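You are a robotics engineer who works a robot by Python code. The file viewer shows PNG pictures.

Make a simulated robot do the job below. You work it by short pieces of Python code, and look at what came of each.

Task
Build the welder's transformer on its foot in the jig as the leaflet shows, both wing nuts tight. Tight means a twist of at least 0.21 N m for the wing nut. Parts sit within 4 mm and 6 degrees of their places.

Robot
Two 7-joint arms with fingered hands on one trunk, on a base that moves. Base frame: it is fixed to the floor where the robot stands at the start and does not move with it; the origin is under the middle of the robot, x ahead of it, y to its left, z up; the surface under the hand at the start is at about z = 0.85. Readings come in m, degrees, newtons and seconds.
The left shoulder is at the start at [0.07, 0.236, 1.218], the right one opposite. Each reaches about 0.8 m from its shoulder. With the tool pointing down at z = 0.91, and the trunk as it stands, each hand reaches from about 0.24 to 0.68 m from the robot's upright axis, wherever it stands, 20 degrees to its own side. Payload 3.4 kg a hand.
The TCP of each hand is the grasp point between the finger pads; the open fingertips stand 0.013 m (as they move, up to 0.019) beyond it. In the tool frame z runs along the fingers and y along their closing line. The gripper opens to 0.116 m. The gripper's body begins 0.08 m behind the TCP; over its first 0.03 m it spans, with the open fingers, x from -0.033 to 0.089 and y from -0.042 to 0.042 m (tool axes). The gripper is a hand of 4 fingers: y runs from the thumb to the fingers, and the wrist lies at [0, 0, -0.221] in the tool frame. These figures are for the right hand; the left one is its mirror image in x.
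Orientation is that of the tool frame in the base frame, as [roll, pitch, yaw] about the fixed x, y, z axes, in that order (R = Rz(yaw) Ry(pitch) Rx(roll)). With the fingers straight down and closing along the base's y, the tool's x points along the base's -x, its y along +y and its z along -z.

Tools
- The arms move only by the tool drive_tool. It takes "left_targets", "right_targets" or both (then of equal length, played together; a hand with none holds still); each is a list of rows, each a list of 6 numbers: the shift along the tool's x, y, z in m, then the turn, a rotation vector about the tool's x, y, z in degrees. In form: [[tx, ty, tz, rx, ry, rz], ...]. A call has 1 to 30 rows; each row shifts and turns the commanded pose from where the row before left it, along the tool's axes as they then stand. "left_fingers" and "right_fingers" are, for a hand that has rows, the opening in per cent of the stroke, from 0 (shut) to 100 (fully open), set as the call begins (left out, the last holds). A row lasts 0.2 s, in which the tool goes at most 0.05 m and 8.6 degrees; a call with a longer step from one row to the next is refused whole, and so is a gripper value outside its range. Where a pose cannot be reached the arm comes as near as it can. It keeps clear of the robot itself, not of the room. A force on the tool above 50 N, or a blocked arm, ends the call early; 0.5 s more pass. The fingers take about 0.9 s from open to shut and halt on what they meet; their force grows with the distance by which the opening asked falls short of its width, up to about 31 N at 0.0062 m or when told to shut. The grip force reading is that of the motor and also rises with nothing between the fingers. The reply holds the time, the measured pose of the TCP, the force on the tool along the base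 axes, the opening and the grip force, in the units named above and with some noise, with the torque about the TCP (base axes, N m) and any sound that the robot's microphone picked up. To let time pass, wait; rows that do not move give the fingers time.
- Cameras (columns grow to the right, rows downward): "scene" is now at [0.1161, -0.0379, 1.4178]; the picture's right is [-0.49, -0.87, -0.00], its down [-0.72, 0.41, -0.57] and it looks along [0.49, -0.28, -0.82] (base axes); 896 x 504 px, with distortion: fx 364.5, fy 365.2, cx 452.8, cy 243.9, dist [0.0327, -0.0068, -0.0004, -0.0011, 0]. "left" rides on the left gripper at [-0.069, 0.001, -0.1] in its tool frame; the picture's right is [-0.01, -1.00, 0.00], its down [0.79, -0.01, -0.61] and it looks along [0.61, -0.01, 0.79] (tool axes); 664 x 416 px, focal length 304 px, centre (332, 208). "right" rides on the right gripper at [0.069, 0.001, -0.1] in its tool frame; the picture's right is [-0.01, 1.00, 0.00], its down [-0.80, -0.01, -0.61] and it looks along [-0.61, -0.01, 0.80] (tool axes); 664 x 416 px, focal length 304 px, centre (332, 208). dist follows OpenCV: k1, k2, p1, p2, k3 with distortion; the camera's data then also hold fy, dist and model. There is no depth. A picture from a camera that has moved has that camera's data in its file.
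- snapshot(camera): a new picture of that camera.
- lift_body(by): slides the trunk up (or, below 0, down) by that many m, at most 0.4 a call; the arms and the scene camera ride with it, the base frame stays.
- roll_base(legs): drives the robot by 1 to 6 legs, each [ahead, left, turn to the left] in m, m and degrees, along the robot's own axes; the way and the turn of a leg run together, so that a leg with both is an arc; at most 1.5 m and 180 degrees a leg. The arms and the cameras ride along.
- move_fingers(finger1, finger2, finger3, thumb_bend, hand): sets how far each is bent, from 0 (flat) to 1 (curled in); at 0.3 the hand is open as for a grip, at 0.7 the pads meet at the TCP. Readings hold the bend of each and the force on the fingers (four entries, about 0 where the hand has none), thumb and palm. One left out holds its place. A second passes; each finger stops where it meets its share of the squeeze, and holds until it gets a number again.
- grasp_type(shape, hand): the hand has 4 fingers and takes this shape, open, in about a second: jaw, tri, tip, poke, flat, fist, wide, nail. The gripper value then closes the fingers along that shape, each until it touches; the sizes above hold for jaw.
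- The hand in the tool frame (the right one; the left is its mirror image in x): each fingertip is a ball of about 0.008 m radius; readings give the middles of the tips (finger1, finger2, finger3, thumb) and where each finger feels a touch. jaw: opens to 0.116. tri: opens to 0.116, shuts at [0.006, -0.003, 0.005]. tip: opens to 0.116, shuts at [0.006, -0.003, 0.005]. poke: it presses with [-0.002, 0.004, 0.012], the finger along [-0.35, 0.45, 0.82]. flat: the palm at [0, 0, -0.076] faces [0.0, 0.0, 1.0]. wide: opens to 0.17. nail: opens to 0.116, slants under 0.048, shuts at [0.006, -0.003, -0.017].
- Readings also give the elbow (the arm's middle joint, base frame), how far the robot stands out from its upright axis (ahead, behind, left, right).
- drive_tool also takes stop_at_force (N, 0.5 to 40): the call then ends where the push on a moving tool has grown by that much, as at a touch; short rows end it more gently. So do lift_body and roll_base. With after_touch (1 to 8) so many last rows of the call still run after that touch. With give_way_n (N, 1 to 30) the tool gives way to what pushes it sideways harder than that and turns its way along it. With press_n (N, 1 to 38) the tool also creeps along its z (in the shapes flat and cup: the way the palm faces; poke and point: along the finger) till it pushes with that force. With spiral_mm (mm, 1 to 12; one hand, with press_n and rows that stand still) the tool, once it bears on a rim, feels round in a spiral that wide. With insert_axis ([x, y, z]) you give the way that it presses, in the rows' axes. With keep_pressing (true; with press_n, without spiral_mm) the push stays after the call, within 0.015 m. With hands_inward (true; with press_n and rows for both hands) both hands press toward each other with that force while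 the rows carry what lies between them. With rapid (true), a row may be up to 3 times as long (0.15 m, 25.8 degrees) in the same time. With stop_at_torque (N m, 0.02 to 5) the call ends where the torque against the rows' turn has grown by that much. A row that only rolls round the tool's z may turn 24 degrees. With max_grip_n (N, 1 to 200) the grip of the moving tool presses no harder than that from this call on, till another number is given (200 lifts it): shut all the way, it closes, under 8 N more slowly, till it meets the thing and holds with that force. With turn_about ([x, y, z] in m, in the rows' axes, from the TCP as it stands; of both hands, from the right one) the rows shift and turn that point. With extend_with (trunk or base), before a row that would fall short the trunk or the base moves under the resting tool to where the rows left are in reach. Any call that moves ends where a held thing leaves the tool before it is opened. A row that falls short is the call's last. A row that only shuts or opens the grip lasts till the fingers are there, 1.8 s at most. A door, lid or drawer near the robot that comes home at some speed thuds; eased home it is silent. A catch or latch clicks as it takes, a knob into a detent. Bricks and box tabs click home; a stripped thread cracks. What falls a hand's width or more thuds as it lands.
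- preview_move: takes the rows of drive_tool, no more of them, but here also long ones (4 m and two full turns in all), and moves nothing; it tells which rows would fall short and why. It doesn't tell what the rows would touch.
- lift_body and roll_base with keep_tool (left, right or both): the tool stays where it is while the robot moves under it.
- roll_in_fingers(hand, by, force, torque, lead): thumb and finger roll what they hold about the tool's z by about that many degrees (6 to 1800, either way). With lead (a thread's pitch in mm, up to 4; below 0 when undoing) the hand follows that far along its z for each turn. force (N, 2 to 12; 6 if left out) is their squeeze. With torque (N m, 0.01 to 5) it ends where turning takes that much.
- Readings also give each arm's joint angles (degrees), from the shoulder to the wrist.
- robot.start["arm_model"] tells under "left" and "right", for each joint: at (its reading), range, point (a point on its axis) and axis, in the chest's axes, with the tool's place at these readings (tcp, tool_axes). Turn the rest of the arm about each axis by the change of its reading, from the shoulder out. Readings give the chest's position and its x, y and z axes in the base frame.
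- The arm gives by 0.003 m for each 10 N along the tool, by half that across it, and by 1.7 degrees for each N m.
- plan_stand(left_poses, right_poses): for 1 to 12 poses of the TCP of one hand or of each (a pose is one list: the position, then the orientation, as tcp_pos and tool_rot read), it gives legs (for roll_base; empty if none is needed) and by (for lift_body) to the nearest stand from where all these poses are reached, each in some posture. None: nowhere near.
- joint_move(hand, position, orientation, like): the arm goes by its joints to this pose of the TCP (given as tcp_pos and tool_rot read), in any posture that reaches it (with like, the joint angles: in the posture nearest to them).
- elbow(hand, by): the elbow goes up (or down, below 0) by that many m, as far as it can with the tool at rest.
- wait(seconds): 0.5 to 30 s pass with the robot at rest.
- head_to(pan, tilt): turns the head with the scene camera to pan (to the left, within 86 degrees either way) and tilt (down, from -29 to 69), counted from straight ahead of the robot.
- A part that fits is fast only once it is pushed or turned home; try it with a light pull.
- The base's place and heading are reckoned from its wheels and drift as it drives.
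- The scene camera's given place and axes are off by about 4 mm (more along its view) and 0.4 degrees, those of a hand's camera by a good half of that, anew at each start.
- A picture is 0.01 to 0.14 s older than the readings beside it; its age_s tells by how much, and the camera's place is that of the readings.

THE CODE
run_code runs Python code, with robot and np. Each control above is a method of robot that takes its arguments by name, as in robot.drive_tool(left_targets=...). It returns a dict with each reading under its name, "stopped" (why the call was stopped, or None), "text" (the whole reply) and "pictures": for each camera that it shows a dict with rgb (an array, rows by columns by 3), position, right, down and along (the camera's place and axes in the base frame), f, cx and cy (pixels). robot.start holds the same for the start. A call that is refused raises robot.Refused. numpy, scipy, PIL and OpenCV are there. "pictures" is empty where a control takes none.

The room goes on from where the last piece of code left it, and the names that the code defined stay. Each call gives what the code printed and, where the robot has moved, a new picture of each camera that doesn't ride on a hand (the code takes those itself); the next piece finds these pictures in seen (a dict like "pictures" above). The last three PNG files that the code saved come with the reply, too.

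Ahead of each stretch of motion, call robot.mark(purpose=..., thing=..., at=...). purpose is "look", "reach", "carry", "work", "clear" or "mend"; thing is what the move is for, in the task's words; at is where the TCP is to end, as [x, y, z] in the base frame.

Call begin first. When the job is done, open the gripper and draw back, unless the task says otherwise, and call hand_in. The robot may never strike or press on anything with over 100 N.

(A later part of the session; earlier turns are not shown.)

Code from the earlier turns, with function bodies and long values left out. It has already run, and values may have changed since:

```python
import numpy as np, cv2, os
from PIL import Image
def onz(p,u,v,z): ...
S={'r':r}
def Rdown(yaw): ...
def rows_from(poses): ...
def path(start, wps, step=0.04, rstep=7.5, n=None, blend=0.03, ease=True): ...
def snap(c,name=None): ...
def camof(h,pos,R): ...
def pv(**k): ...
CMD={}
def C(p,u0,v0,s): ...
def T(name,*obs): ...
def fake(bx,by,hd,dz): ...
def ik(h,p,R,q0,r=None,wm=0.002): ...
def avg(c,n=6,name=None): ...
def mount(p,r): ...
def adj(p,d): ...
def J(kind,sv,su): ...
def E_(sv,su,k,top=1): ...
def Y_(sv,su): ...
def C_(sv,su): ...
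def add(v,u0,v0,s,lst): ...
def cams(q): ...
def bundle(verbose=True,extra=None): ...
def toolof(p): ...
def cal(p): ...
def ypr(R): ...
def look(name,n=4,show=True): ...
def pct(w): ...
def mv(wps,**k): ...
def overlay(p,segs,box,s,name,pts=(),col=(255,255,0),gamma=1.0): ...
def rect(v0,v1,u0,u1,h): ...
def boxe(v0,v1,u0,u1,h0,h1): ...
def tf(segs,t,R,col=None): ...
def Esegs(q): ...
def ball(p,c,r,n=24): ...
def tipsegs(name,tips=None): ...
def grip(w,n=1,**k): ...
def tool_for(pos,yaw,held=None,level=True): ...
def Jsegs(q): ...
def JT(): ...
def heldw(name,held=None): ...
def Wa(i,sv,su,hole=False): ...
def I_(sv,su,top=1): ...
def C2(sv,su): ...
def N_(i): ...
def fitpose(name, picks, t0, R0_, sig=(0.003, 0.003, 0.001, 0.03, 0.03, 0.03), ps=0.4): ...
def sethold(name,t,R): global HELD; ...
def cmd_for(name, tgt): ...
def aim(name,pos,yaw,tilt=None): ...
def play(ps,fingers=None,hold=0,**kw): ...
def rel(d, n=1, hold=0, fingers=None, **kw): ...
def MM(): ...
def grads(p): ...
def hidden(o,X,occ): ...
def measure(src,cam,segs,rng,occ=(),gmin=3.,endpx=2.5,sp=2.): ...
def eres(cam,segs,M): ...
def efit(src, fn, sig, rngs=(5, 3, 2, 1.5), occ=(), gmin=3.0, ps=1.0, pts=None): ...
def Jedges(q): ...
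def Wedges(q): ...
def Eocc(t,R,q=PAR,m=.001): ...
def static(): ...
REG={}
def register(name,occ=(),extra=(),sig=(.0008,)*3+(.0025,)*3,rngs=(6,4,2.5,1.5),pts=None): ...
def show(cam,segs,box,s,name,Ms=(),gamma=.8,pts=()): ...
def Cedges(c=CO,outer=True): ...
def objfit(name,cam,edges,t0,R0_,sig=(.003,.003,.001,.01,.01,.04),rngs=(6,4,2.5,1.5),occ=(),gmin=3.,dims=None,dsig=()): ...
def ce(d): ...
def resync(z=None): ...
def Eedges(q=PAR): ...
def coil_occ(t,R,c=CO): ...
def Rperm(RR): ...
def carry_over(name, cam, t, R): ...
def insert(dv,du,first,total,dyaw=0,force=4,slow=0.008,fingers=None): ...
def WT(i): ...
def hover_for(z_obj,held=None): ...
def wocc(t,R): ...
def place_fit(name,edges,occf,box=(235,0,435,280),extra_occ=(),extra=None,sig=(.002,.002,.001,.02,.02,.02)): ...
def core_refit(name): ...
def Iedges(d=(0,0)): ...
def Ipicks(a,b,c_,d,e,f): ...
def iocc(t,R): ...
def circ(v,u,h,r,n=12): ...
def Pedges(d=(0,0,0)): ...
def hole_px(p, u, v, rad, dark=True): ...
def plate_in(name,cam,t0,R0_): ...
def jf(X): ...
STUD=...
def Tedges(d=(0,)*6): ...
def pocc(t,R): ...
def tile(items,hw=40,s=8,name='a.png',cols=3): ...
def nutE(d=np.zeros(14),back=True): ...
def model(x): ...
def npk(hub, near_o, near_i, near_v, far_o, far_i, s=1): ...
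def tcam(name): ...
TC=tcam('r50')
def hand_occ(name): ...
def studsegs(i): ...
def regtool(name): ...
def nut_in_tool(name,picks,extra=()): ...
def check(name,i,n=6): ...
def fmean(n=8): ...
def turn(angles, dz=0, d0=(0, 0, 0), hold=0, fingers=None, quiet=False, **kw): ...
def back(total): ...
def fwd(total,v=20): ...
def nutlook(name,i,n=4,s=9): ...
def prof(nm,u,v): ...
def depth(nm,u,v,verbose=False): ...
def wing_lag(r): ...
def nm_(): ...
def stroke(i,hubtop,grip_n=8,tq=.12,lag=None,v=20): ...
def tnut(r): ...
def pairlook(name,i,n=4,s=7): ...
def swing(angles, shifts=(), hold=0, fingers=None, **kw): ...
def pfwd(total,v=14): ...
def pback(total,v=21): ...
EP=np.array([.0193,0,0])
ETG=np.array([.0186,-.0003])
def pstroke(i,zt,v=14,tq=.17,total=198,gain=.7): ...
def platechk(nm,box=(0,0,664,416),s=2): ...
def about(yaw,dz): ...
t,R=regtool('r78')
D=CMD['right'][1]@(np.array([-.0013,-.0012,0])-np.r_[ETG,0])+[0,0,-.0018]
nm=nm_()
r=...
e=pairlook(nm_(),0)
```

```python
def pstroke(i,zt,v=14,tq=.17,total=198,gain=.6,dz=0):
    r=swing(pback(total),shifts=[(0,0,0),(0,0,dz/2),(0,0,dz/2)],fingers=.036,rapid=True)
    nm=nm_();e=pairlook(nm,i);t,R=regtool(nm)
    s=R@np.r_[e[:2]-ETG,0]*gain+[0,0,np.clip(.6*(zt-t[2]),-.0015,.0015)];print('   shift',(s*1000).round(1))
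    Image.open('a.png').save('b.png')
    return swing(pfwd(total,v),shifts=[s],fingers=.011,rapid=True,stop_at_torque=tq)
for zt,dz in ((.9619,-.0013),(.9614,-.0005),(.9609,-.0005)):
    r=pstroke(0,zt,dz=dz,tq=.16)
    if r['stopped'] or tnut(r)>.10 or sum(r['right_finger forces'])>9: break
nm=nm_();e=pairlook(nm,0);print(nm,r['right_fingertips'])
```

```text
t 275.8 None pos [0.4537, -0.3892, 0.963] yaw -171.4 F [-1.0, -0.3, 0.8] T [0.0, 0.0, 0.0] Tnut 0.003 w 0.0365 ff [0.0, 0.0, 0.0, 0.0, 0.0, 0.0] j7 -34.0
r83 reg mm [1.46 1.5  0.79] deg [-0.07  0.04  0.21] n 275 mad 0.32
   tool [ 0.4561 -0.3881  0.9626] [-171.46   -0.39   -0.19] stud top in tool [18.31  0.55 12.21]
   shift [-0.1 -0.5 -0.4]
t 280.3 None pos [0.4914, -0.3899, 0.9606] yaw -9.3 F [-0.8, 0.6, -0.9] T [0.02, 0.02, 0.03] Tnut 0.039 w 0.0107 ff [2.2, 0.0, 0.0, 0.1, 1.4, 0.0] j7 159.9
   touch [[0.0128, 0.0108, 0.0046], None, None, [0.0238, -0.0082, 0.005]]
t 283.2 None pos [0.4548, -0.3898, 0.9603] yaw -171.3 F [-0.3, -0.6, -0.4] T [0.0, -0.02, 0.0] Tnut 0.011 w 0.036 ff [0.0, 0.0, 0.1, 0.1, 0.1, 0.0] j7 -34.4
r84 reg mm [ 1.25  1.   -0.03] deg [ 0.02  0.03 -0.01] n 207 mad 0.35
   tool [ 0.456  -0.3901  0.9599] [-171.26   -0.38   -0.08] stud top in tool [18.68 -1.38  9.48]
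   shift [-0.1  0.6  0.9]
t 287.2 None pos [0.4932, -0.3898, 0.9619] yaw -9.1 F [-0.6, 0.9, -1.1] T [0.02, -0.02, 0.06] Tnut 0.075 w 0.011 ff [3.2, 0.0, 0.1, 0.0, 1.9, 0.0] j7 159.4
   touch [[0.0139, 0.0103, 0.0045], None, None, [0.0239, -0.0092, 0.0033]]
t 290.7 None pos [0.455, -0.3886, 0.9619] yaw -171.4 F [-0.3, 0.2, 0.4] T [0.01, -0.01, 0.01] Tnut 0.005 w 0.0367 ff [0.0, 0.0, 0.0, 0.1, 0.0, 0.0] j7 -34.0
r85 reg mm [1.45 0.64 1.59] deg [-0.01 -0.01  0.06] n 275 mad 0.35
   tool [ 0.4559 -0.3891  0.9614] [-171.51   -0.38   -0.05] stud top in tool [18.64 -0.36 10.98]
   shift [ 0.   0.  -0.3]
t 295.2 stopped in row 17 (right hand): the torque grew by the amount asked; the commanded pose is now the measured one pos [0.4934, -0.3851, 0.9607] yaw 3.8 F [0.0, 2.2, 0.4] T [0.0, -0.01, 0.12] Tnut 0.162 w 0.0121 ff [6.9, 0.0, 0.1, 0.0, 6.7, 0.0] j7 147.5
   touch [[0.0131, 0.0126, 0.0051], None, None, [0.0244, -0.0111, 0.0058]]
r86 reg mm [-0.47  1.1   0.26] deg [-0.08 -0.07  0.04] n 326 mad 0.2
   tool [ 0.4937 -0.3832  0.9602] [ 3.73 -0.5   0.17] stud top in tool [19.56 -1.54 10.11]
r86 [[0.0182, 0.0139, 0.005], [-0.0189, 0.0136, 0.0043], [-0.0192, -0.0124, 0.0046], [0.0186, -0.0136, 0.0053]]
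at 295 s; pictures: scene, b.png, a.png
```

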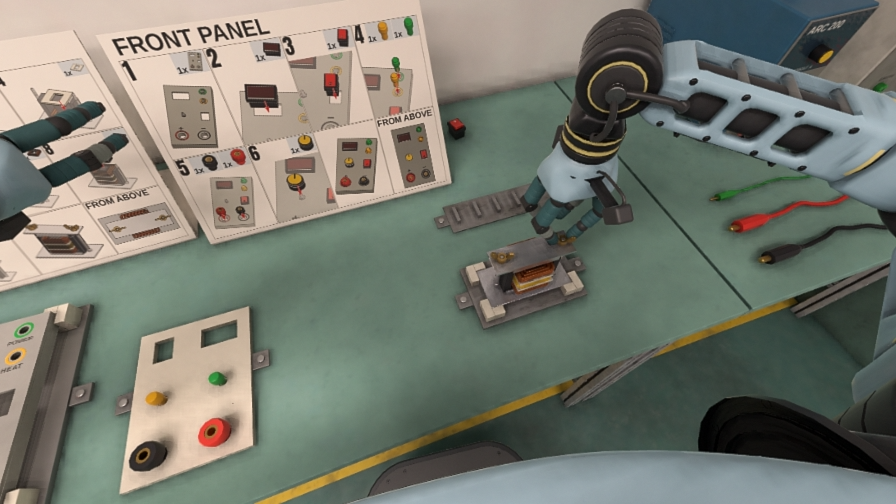

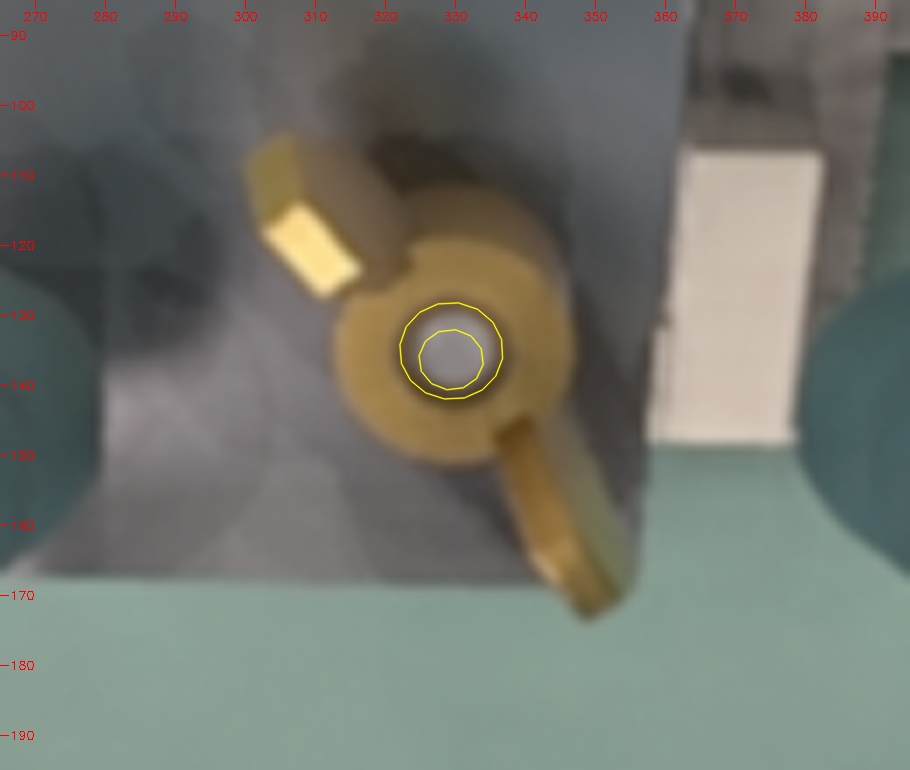

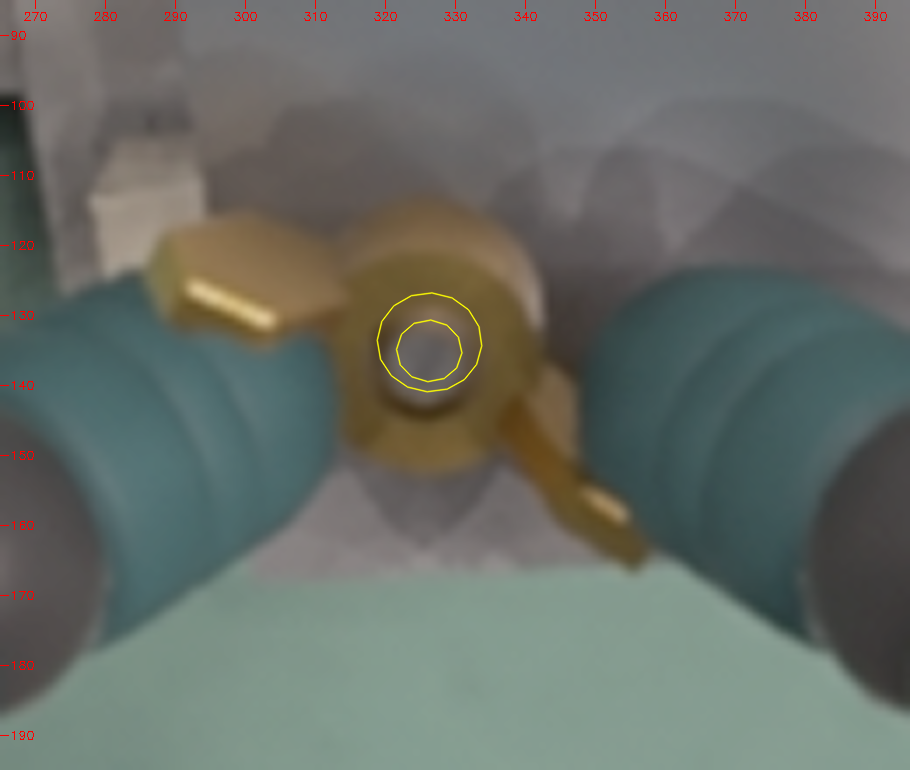

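```python
r=swing(pback(205),fingers=.036,rapid=True)
nm=nm_();e=pairlook(nm,0);print(nm);Image.open('a.png').save('b.png')
PL3=platechk(nm)
```

```text
t 298.1 None pos [0.4564, -0.3951, 0.961] yaw -150.9 F [0.3, -0.2, -0.9] T [0.0, -0.01, 0.0] Tnut 0.006 w 0.0363 ff [0.0, 0.1, 0.1, 0.0, 0.0, 0.0] j7 -55.8
r87 reg mm [-0.21 -0.64 -1.09] deg [-0.07 -0.15  0.09] n 291 mad 0.29
   tool [ 0.458  -0.3939  0.9604] [-151.2    -0.36    0.31] stud top in tool [17.98  0.93 10.12]
r87
r87 reg mm [-0.67 -0.1  -0.17] deg [-0.06 -0.02 -0.02] n 65 mad 0.2
obj [ 0.4682 -0.3397  0.9434] yaw 7.13 lean [-0.15  0.87] | shift [-0.29  0.8   0.18] [-1.25 -0.16  0.36] dims [] sd [0.09 0.16 0.24] [0.31 0.35 0.15] n 295 mad 0.15
at 298 s; pictures: scene, b.png, a.png
```

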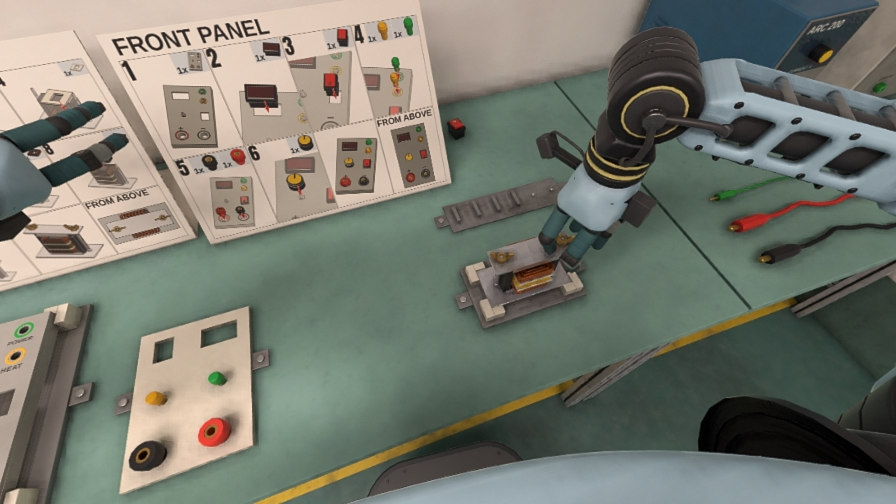

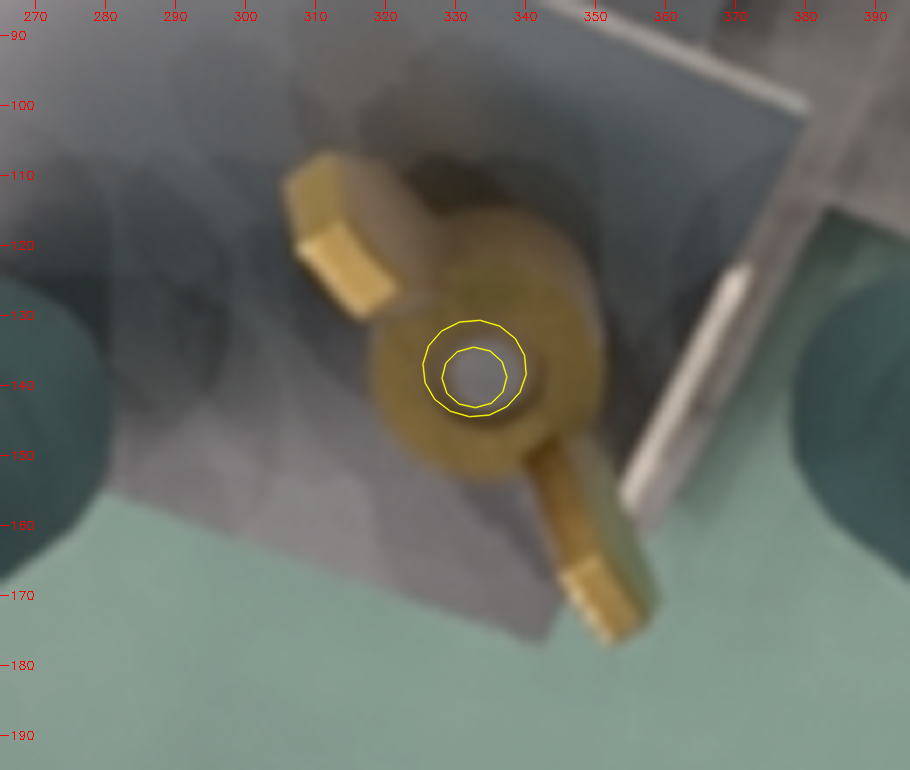

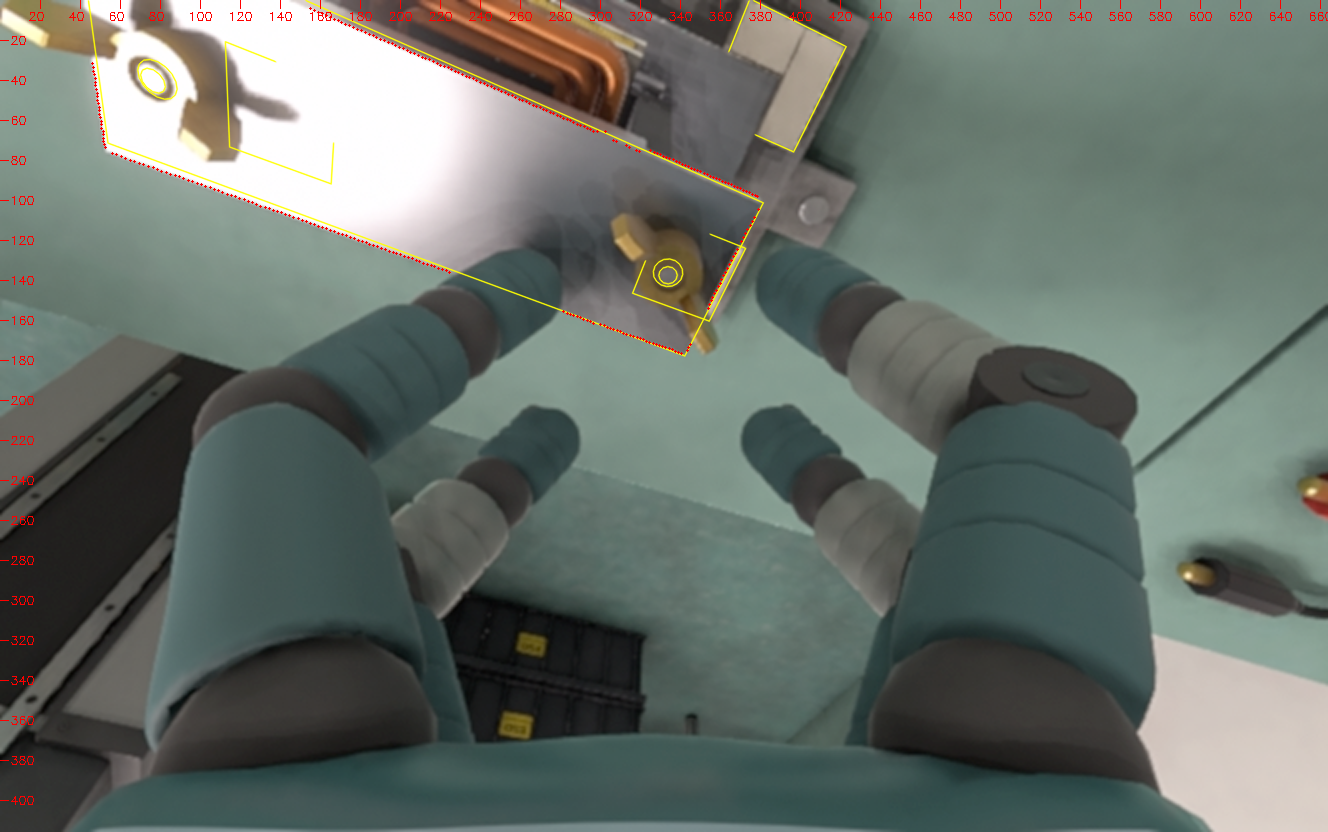

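```python
X=onz(TC,334.6,138.3,.0099);s=CMD['right'][1]@np.r_[X[:2]-ETG,0]*.85;print(X.round(4),(s*1000).round(1))
r=swing([0,2,6,6,6,6]+[4]*18,shifts=[s],fingers=.009,stop_at_torque=.33)
print(r['right_fingertips'])
w=robot.wait(seconds=1.0);S['r']=w;print('mean F',w['right_wrist_force'],'T',w['right_wrist_torque'],'Tnut',round(tnut(w),3),w['right_finger forces'],w['right_touch']);print([l for l in w['text'].split('\n') if 'mean' in l])
nm=nm_();e=pairlook(nm,0);print(nm)
```

```text
[0.0183 0.0016 0.0099] [ 0.6 -1.5  0. ]
t 303.4 stopped in row 15 (right hand): the torque grew by the amount asked; the commanded pose is now the measured one pos [0.459, -0.3782, 0.9645] yaw 151.4 F [0.4, -0.6, 1.7] T [-0.02, -0.03, 0.21] Tnut 0.216 w 0.0086 ff [15.2, 0.1, 0.1, 0.0, 16.4, 0.0] j7 5.0
   touch [[0.0143, 0.008, 0.0046], None, None, [0.0207, -0.0085, 0.005]]
[[0.0186, 0.0076, 0.0017], [-0.0186, 0.0122, 0.0033], [-0.02, -0.0125, 0.0044], [0.0161, -0.0069, 0.0029]]
mean F [-0.5, -1.0, 2.0] T [-0.01, -0.07, 0.21] Tnut 0.232 [13.8, 0.0, 0.1, 0.0, 15.2, 0.0] [[0.0138, 0.008, 0.0053], None, None, [0.0216, -0.0082, 0.0052]]
['left_mean force: [-0.05, -0.24, -0.06]', 'right_mean force: [-0.26, -0.73, 2.05]']
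r88 reg mm [ 0.61  0.11 -0.28] deg [-0.09  0.06  0.01] n 256 mad 0.21
   tool [ 0.4598 -0.3786  0.9631] [151.41  -0.19   0.19] stud top in tool [16.21 -0.44 12.82]
r88
at 304 s; pictures: scene, a.png
```

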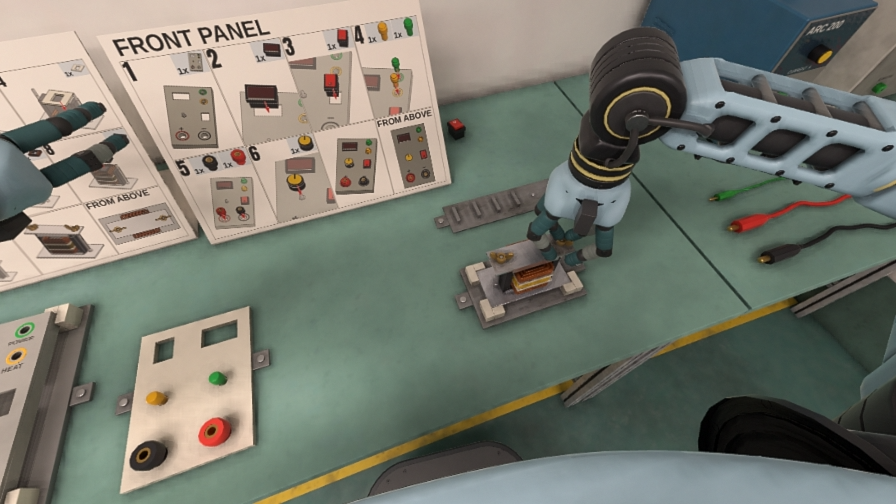

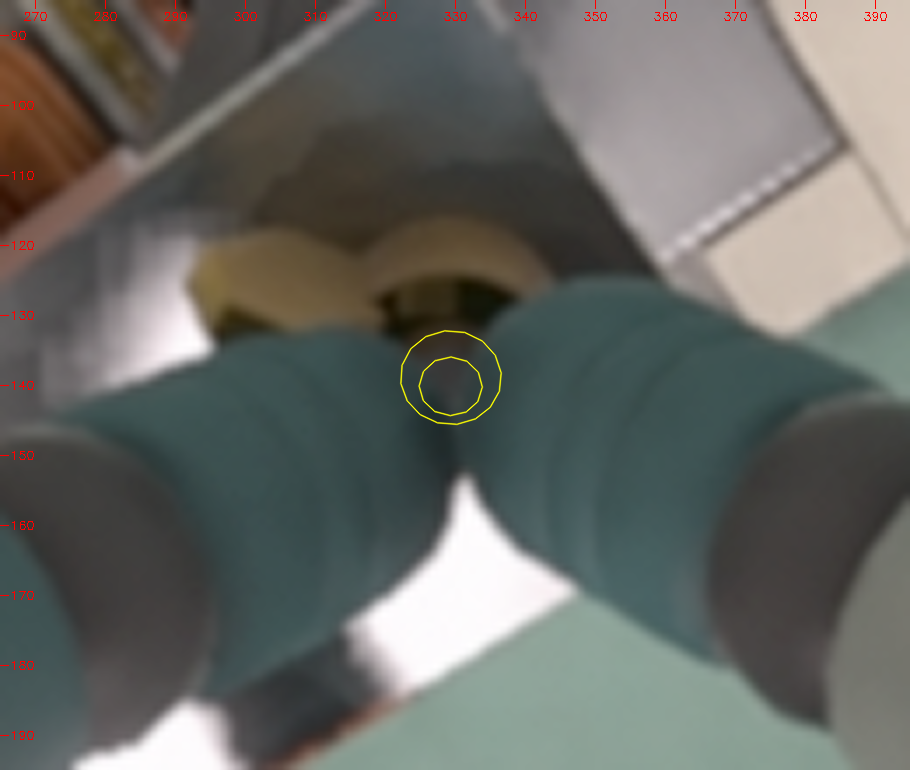

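```python
robot.mark(purpose='mend',thing='wing nut',at=[.458,-.3775,.9604])
R_=CMD['right'][1];D=R_@np.r_[e[:2]-ETG,0]*.8+[0,0,-.0024]
r=swing([-7,-10,-7,-3,0],shifts=[(0,0,0),D*[.5,.5,0],D*[.5,.5,.5],D*[0,0,.5]],fingers=.012)
print(r['right_fingertips'])
nm=nm_();e=pairlook(nm,0);print(nm)
```

```text
Traceback (most recent call last):
  File "code136", line 3, in <module>
    r=swing([-7,-10,-7,-3,0],shifts=[(0,0,0),D*[.5,.5,0],D*[.5,.5,.5],D*[0,0,.5]],fingers=.012)
  File "code114", line 9, in swing
    r=robot.drive_tool(**a,**kw);S['r']=r
Refused: row 2 steps farther than a row can; nothing moved
at 304 s; pictures: scene
```

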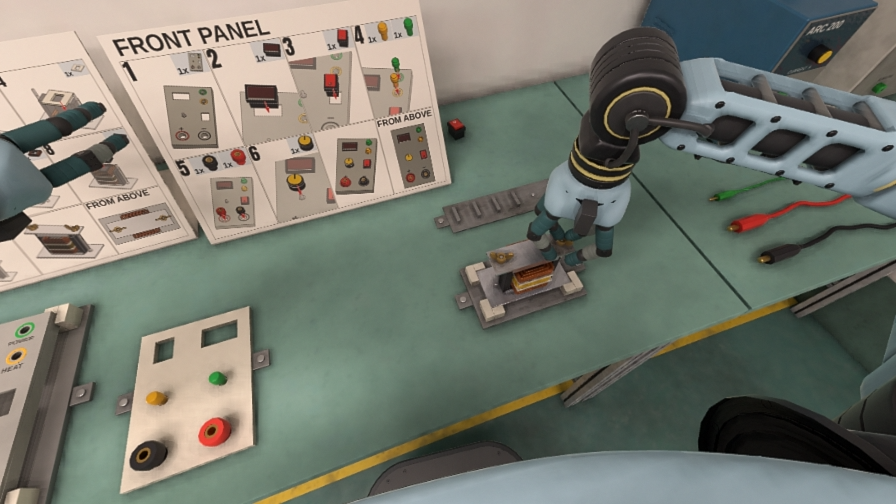

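```python
r=swing([-7,-8,-8,-4,0],shifts=[(0,0,0),D*[.5,.5,0],D*[.5,.5,.5],D*[0,0,.5]],fingers=.011)
print(r['right_fingertips'])
nm=nm_();e=pairlook(nm,0);print(nm)
```

```text
t 305.8 None pos [0.4544, -0.3876, 0.9591] yaw 178.1 F [-0.6, 0.4, 0.5] T [0.0, -0.01, 0.04] Tnut 0.033 w 0.0104 ff [0.1, 0.0, 0.0, 0.0, 0.0, 0.0] j7 -22.7
[[0.0194, 0.0136, 0.0045], [-0.0184, 0.0123, 0.0038], [-0.0188, -0.014, 0.0043], [0.0184, -0.0144, 0.0046]]
r89 reg mm [ 1.35  1.39 -0.24] deg [-0.1  -0.01 -0.01] n 272 mad 0.3
   tool [ 0.456  -0.3862  0.9609] [177.96  -0.19  -0.01] stud top in tool [18.23 -0.93 10.59]
r89
at 306 s; pictures: scene, a.png
```

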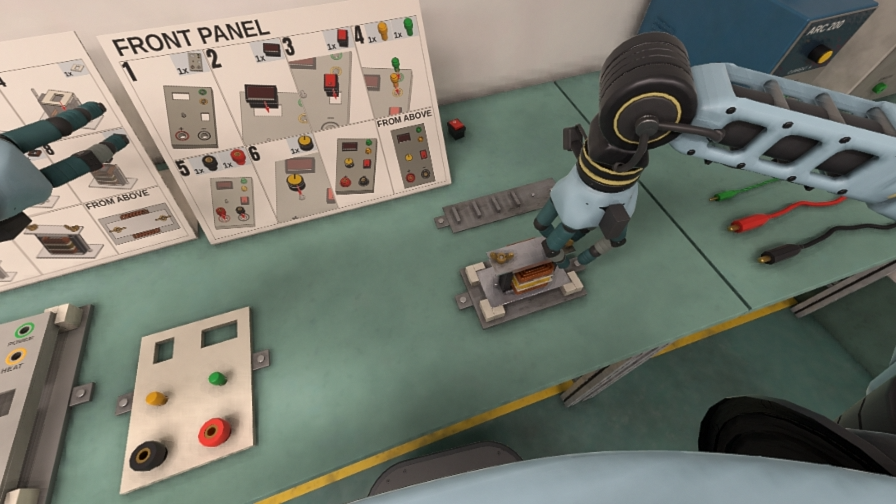

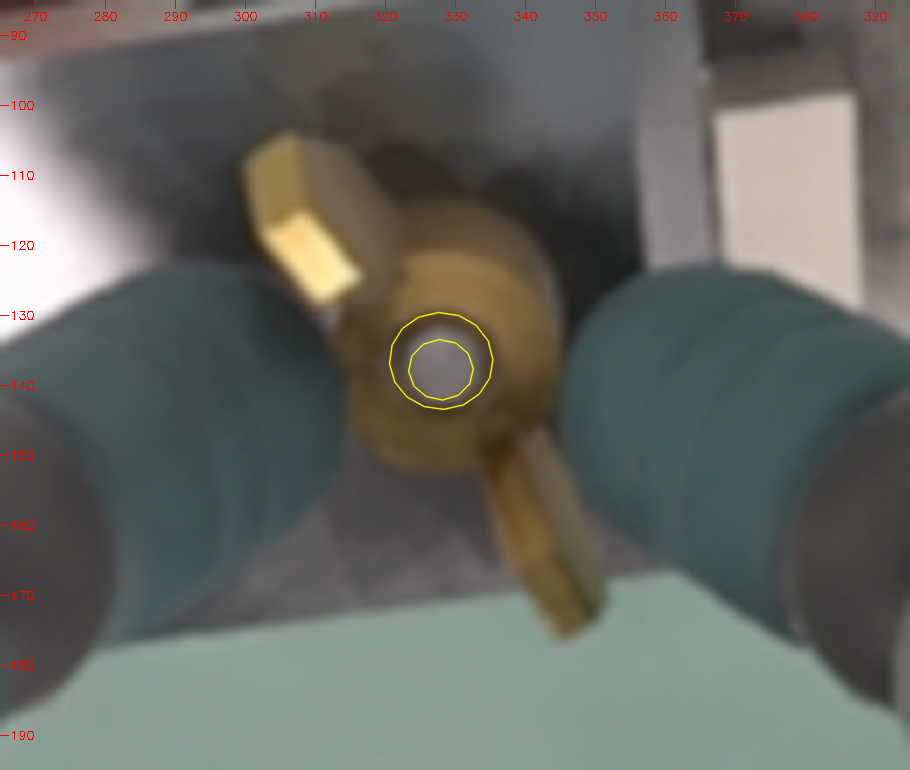

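```python
def wang(nm,near,far,z):
    a=onz(TC,*near,z);b=onz(TC,*far,z);al=np.degrees(np.arctan2((a-b)[1],(a-b)[0]));y=ypr(regtool(nm)[1])[0];print(nm,'alpha',round(al,1),'wing heading',round((y-al)%180,1));return al
wang('r87',(310.3,118.8),(355,175.7),.0012);wang('r89',(305.6,117),(348,175),.0016)
robot.mark(purpose='work',thing='wing nut',at=[.461,-.373,.9605])
r=swing([4,7,7,5,4,4,3,3,3,2],shifts=[CMD['right'][1]@np.r_[(e[:2]-ETG)*.6,0]+[0,0,-.0003]],stop_at_torque=.42)
print(r['right_fingertips'])
nm=nm_();e=pairlook(nm,0);print(nm)
```

```text
r87 alpha -35.3 wing heading 64.3
r89 alpha -33.0 wing heading 30.9
t 308.7 None pos [0.4609, -0.3736, 0.9597] yaw 136.4 F [1.6, -2.7, 0.0] T [-0.01, 0.02, 0.31] Tnut 0.326 w 0.0109 ff [15.3, 0.0, 0.0, 0.0, 12.0, 0.0] j7 20.7
   touch [[0.0145, 0.0132, 0.0047], None, None, [0.0224, -0.0114, 0.0041]]
[[0.0196, 0.0146, 0.0053], [-0.0193, 0.0064, 0.0017], [-0.0188, -0.0059, 0.0018], [0.0174, -0.013, 0.0043]]
r90 reg mm [-1.02  1.15 -1.95] deg [ 0.07 -0.03  0.03] n 246 mad 0.15
   tool [ 0.461  -0.3739  0.9588] [136.33  -0.16   0.14] stud top in tool [17.83 -0.39  8.51]
r90
at 309 s; pictures: scene, a.png
```

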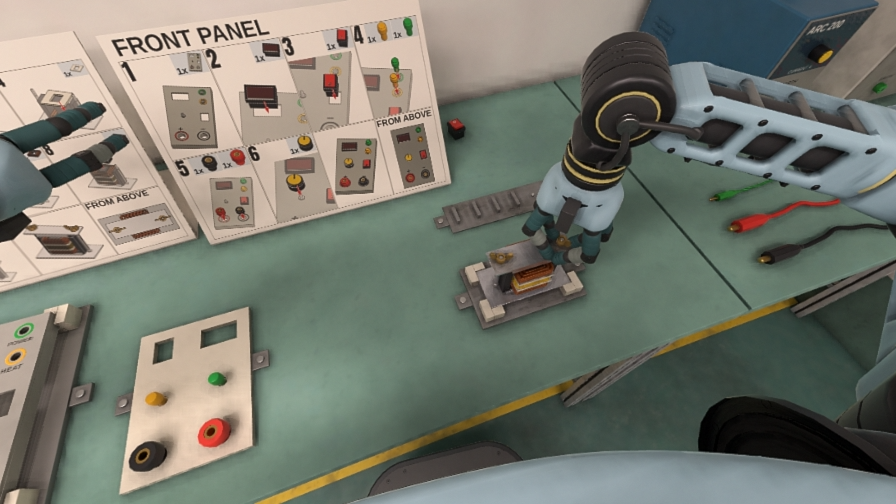

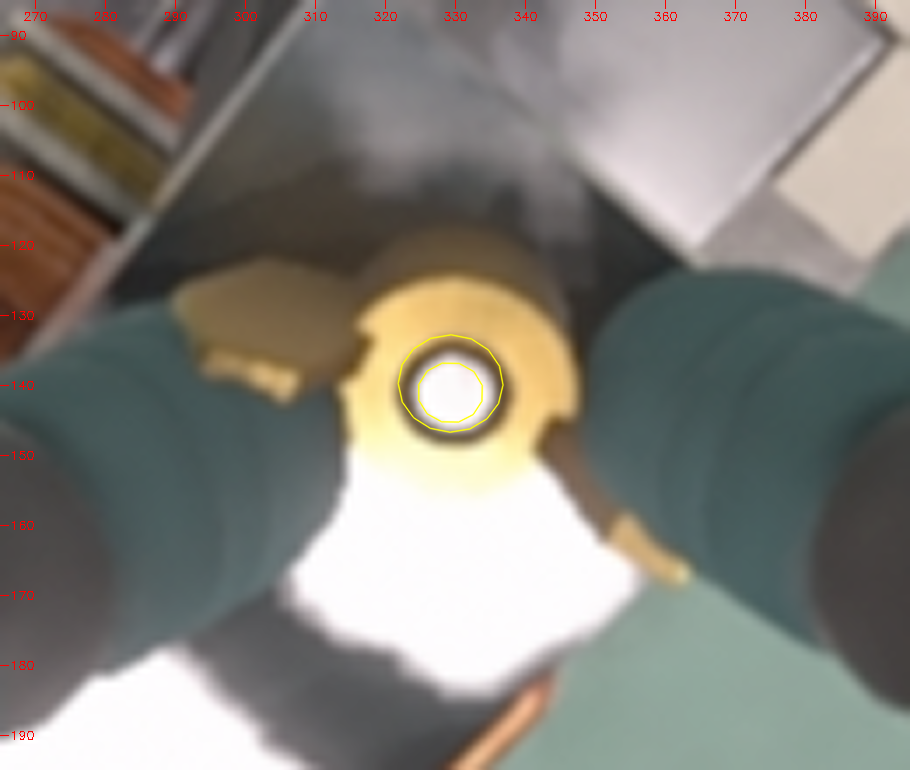

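```python
wang('r90',(293.5,137),(362.5,167.2),-.0005)
cam=REG['r87'];show(cam,studsegs(1),(0,0,150,110),7,'a.png',gamma=1.6)
t,R=regtool('r90');CMD['right']=(t+[0,0,.0005],Rdown(ypr(R)[0]));c=CMD['right'];y0=ypr(c[1])[0];A=c[0]+c[1]@EP
Y1=76.7+180-15;B=np.r_[STUD[1][:2],.9606]
def at1(yaw,dz): return (B-Rdown(yaw)@np.r_[ETG,0]+[0,0,dz],Rdown(yaw))
wps=[about(y0+15,0),about(y0+40,.024),at1(Y1-12,.022),at1(Y1,.008),at1(Y1,0)]
ps=path(c,wps,step=.014,rstep=8.3,blend=.007)
rw=rows_from(ps);print(len(rw),pv(right_targets=rw),max(np.linalg.norm(r_[3:]) for r_ in rw))
for q in ps: print(q[0].round(3),round(ypr(q[1])[0]),(q[0]+q[1]@EP).round(4))
```

```text
r90 alpha -63.7 wing heading 20.0
15 every row is in reach 8.108189448794745
[ 0.461 -0.374  0.959] 136 [ 0.475  -0.3873  0.9593]
[ 0.46  -0.375  0.959] 140 [ 0.4751 -0.3873  0.9593]
[ 0.459 -0.377  0.959] 147 [ 0.4751 -0.3874  0.9593]
[ 0.458 -0.379  0.963] 155 [ 0.4752 -0.3874  0.9627]
[ 0.457 -0.382  0.97 ] 163 [ 0.4754 -0.3874  0.9705]
[ 0.456 -0.384  0.978] 171 [ 0.4753 -0.3873  0.9783]
[ 0.456 -0.382  0.983] 179 [ 0.4748 -0.3821  0.9832]
[ 0.455 -0.371  0.983] -173 [ 0.4741 -0.3681  0.9832]
[ 0.454 -0.359  0.983] -165 [ 0.4729 -0.354   0.9831]
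[ 0.454 -0.348  0.983] -157 [ 0.4714 -0.34    0.983 ]
[ 0.453 -0.336  0.983] -148 [ 0.4696 -0.3261  0.9828]
[ 0.453 -0.325  0.983] -140 [ 0.4674 -0.3124  0.9827]
[ 0.452 -0.314  0.982] -132 [ 0.465  -0.2995  0.9823]
[ 0.454 -0.312  0.975] -124 [ 0.4643 -0.2957  0.9753]
[ 0.455 -0.313  0.966] -118 [ 0.4641 -0.2957  0.9665]
[ 0.455 -0.313  0.961] -118 [ 0.4642 -0.2957  0.9606]
at 309 s; pictures: scene, a.png
```

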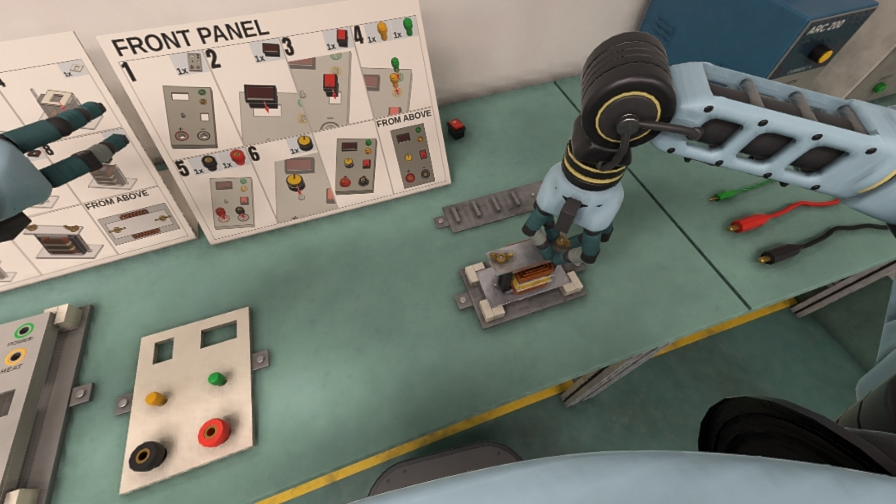

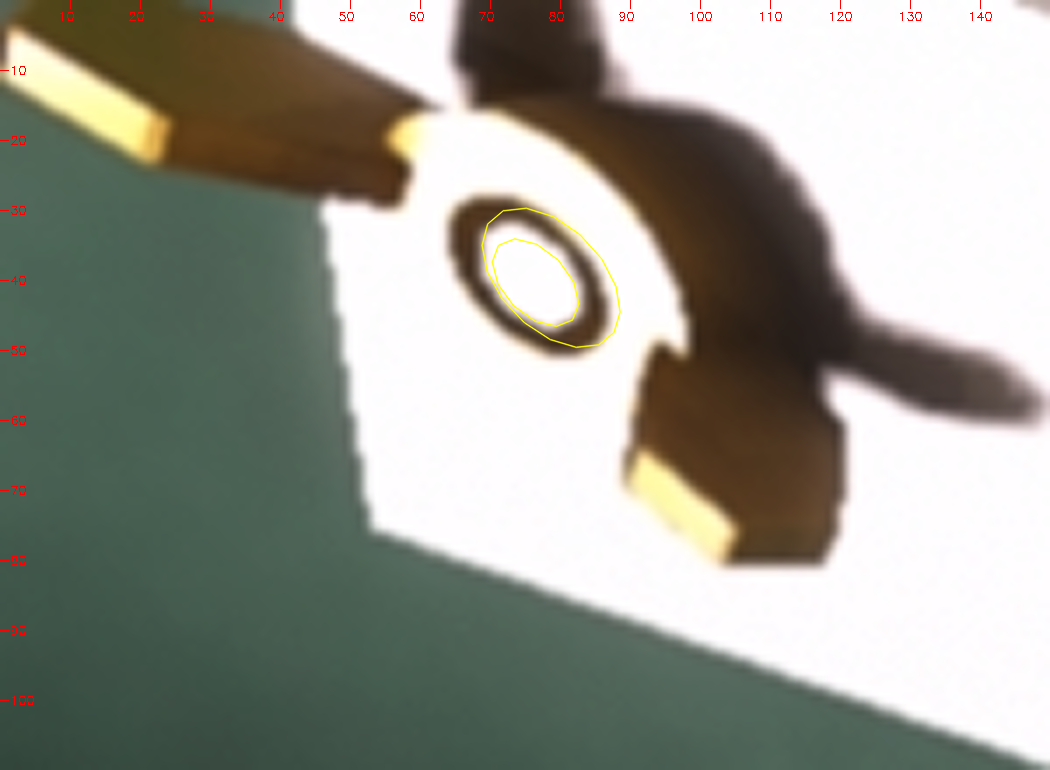

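```python
a=onz(cam,1.5,8,.9594);b=onz(cam,104,78,.9594);hd=np.degrees(np.arctan2((a-b)[1],(a-b)[0]))%180;print(hd,np.linalg.norm(a-b),((a+b)/2).round(4))
assert abs(hd-76.7)<8
Y1=hd+180-20
wps=[about(y0+15,0),about(y0+40,.024),at1(Y1-10,.023),at1(Y1,.011),at1(Y1,.003)]
ps=path(c,wps,step=.014,rstep=8.3,blend=.007)
robot.mark(purpose='reach',thing='wing nut',at=[float(x) for x in at1(Y1,0)[0]])
r=play(ps,fingers=.016,hold=1)
nm=nm_();e=pairlook(nm,1);print(nm)
```

```text
76.08199369760491 0.027783531624943868 [ 0.4638 -0.2962  0.9594]
t 313.0 stopped None
right pos [0.454, -0.3098, 0.9651] rot [180.0, 0.0, 55.8] F [0.6, 0.9, -0.1] T [0.0, -0.02, -0.02] w 0.0171 gf 0.0 ff [0.0, 0.0, 0.0, 0.0, 0.1, 0.0] q [76.8, 49.9, -71.2, 130.9, -91.0, 101.9, -66.6]
  >> right joints allow a turn about the tool's z of: [240.0, -100.0]
r91 reg mm [ 1.26 -0.29  0.8 ] deg [-0.05 -0.03  0.02] n 242 mad 0.19
   tool [ 0.455  -0.3091  0.9647] [-124.26    0.11    0.05] stud top in tool [15.5  -0.18 14.46]
r91
at 313 s; pictures: scene, a.png
```

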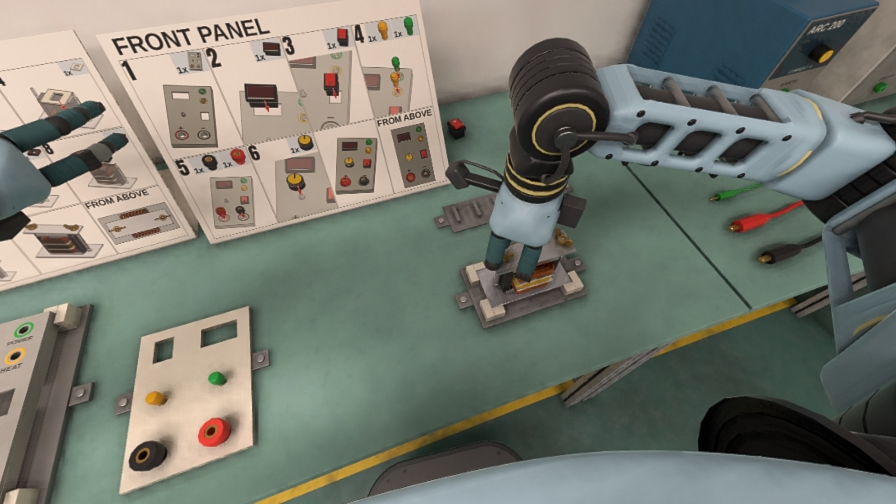

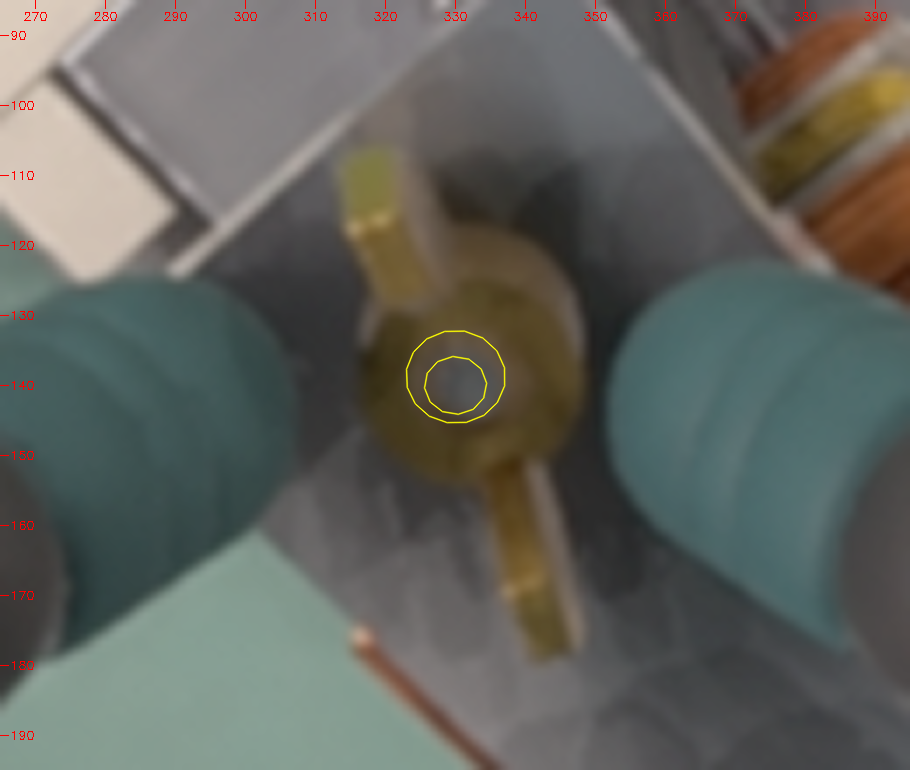

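```python
wang('r91',(317.3,116.7),(343.5,179.3),.0053)
X=onz(TC,332.4,139.7,.0142);D=CMD['right'][1]@np.r_[X[:2]-ETG,0]*.9+[0,0,-.004];print(X.round(4),(D*1000).round(1))
r=swing([1,3,4,2],shifts=[D*[.5,.5,.2],D*[.5,.5,.4],D*[0,0,.4]],fingers=.011)
print(r['right_fingertips'])
nm=nm_();e=pairlook(nm,1);print(nm)
```

```text
r91 alpha -20.3 wing heading 76.0
[0.0158 0.0008 0.0142] [-0.6 -2.6 -4. ]
t 314.3 None pos [0.4511, -0.3108, 0.9623] yaw -134.2 F [-0.2, 0.2, 0.3] T [-0.01, 0.02, -0.01] Tnut -0.015 w 0.0112 ff [0.1, 0.0, 0.0, 0.1, 0.1, 0.0] j7 -56.4
[[0.0191, 0.0157, 0.0061], [-0.0192, 0.0124, 0.0041], [-0.0191, -0.0128, 0.0054], [0.019, -0.0138, 0.004]]
r92 reg mm [-0.37  0.69 -0.25] deg [-0.08 -0.06 -0.  ] n 185 mad 0.21
   tool [ 0.4519 -0.3106  0.9607] [-134.4     0.03    0.27] stud top in tool [18.44 -1.67 10.53]
r92
at 314 s; pictures: scene, a.png
```

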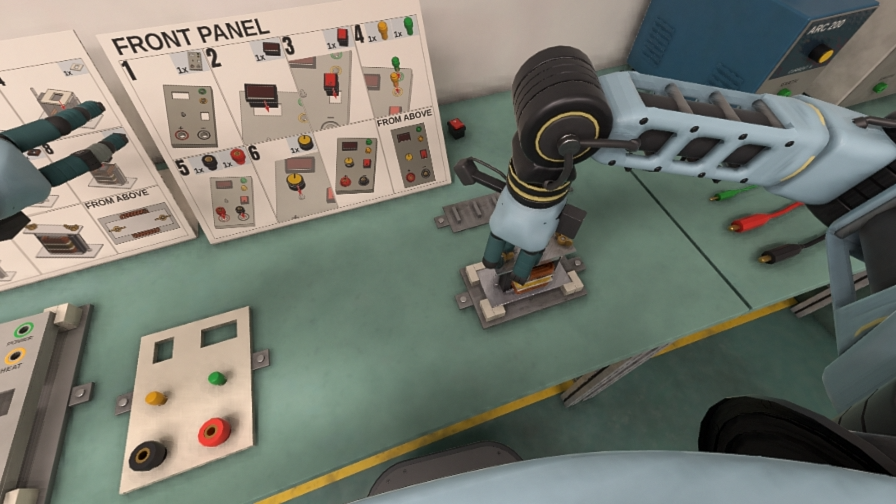

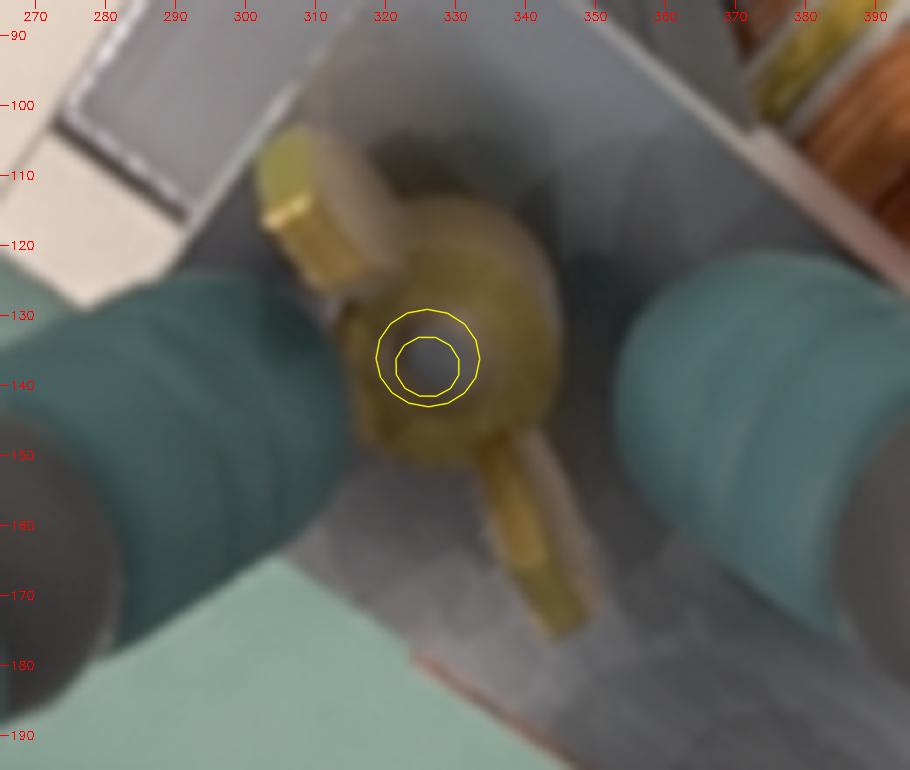

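```python
r=swing([0,0,0],shifts=[CMD['right'][1]@[0,-.0004,0]],fingers=.010)
print(r['right_fingertips'],r['right_bend'])
nm=nm_();e=pairlook(nm,1);print(nm)
```

```text
t 315.0 None pos [0.4511, -0.3107, 0.9623] yaw -134.2 F [0.0, 0.2, -0.1] T [-0.04, 0.0, -0.01] Tnut -0.013 w 0.011 ff [0.1, 0.0, 0.0, 0.1, 0.0, 0.0] j7 -56.4
[[0.0191, 0.0131, 0.005], [-0.0192, 0.0124, 0.0041], [-0.0191, -0.0128, 0.0054], [0.019, -0.0138, 0.004]] [0.67, 0.66, 0.66, 0.66]
r93 reg mm [-0.24  0.74 -0.28] deg [-0.1  -0.07 -0.01] n 182 mad 0.2
   tool [ 0.452  -0.3105  0.9607] [-134.39    0.01    0.29] stud top in tool [18.31 -1.67 10.5 ]
r93
at 315 s; pictures: scene, a.png
```

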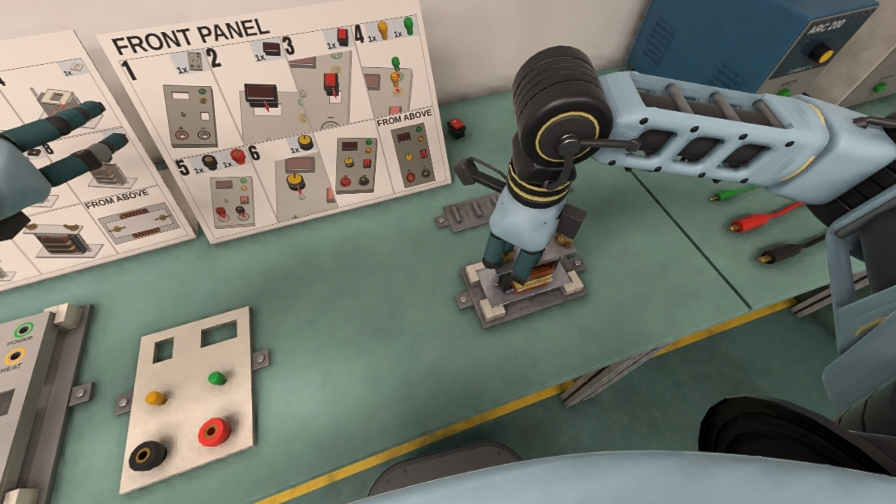

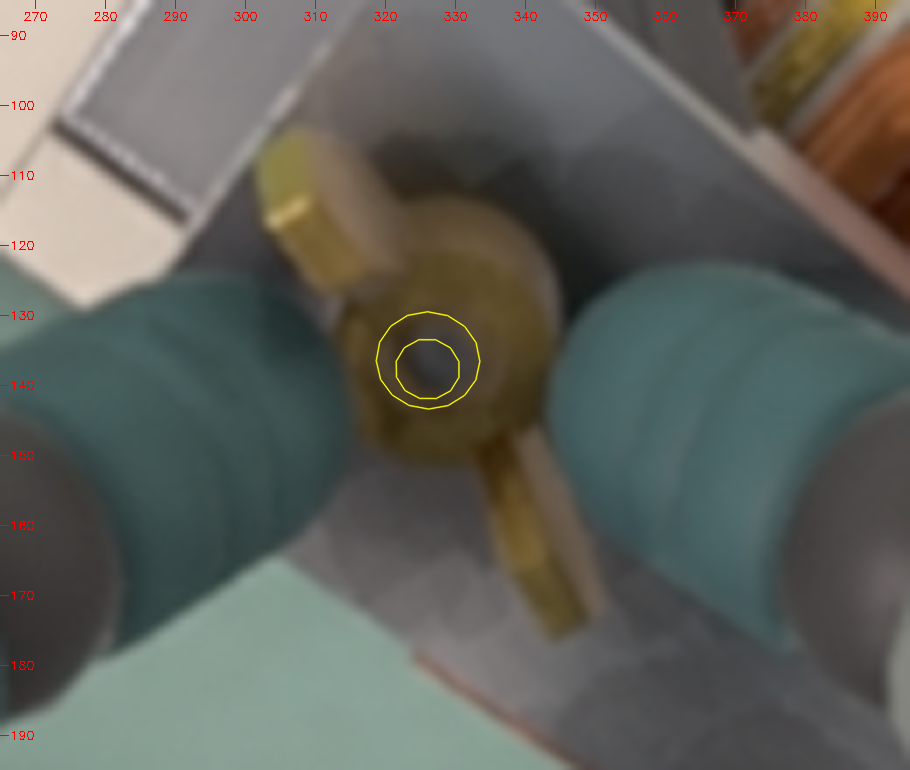

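```python
robot.mark(purpose='work',thing='wing nut',at=[.445,-.295,.9605])
r=swing([4,7,7,6,5,4,4,3,3,2],stop_at_torque=.42)
print(r['right_fingertips'])
nm=nm_();e=pairlook(nm,1);print(nm)
```

```text
t 318.4 None pos [0.4443, -0.2979, 0.9613] yaw -178.9 F [0.2, -1.1, 0.9] T [-0.01, -0.01, 0.28] Tnut 0.301 w 0.0114 ff [12.6, 0.0, 0.0, 0.1, 11.7, 0.0] j7 -8.7
   touch [[0.0137, 0.0124, 0.0054], None, None, [0.024, -0.0115, 0.0046]]
[[0.0187, 0.0149, 0.0049], [-0.0192, 0.0124, 0.0041], [-0.0191, -0.0128, 0.0054], [0.0192, -0.0139, 0.0036]]
r94 reg mm [0.56 0.86 1.12] deg [ 0.06 -0.04 -0.05] n 187 mad 0.32
   tool [ 0.4453 -0.2977  0.9613] [-178.89    0.19    0.27] stud top in tool [18.35 -1.03 11.12]
r94
at 318 s; pictures: scene, a.png
```

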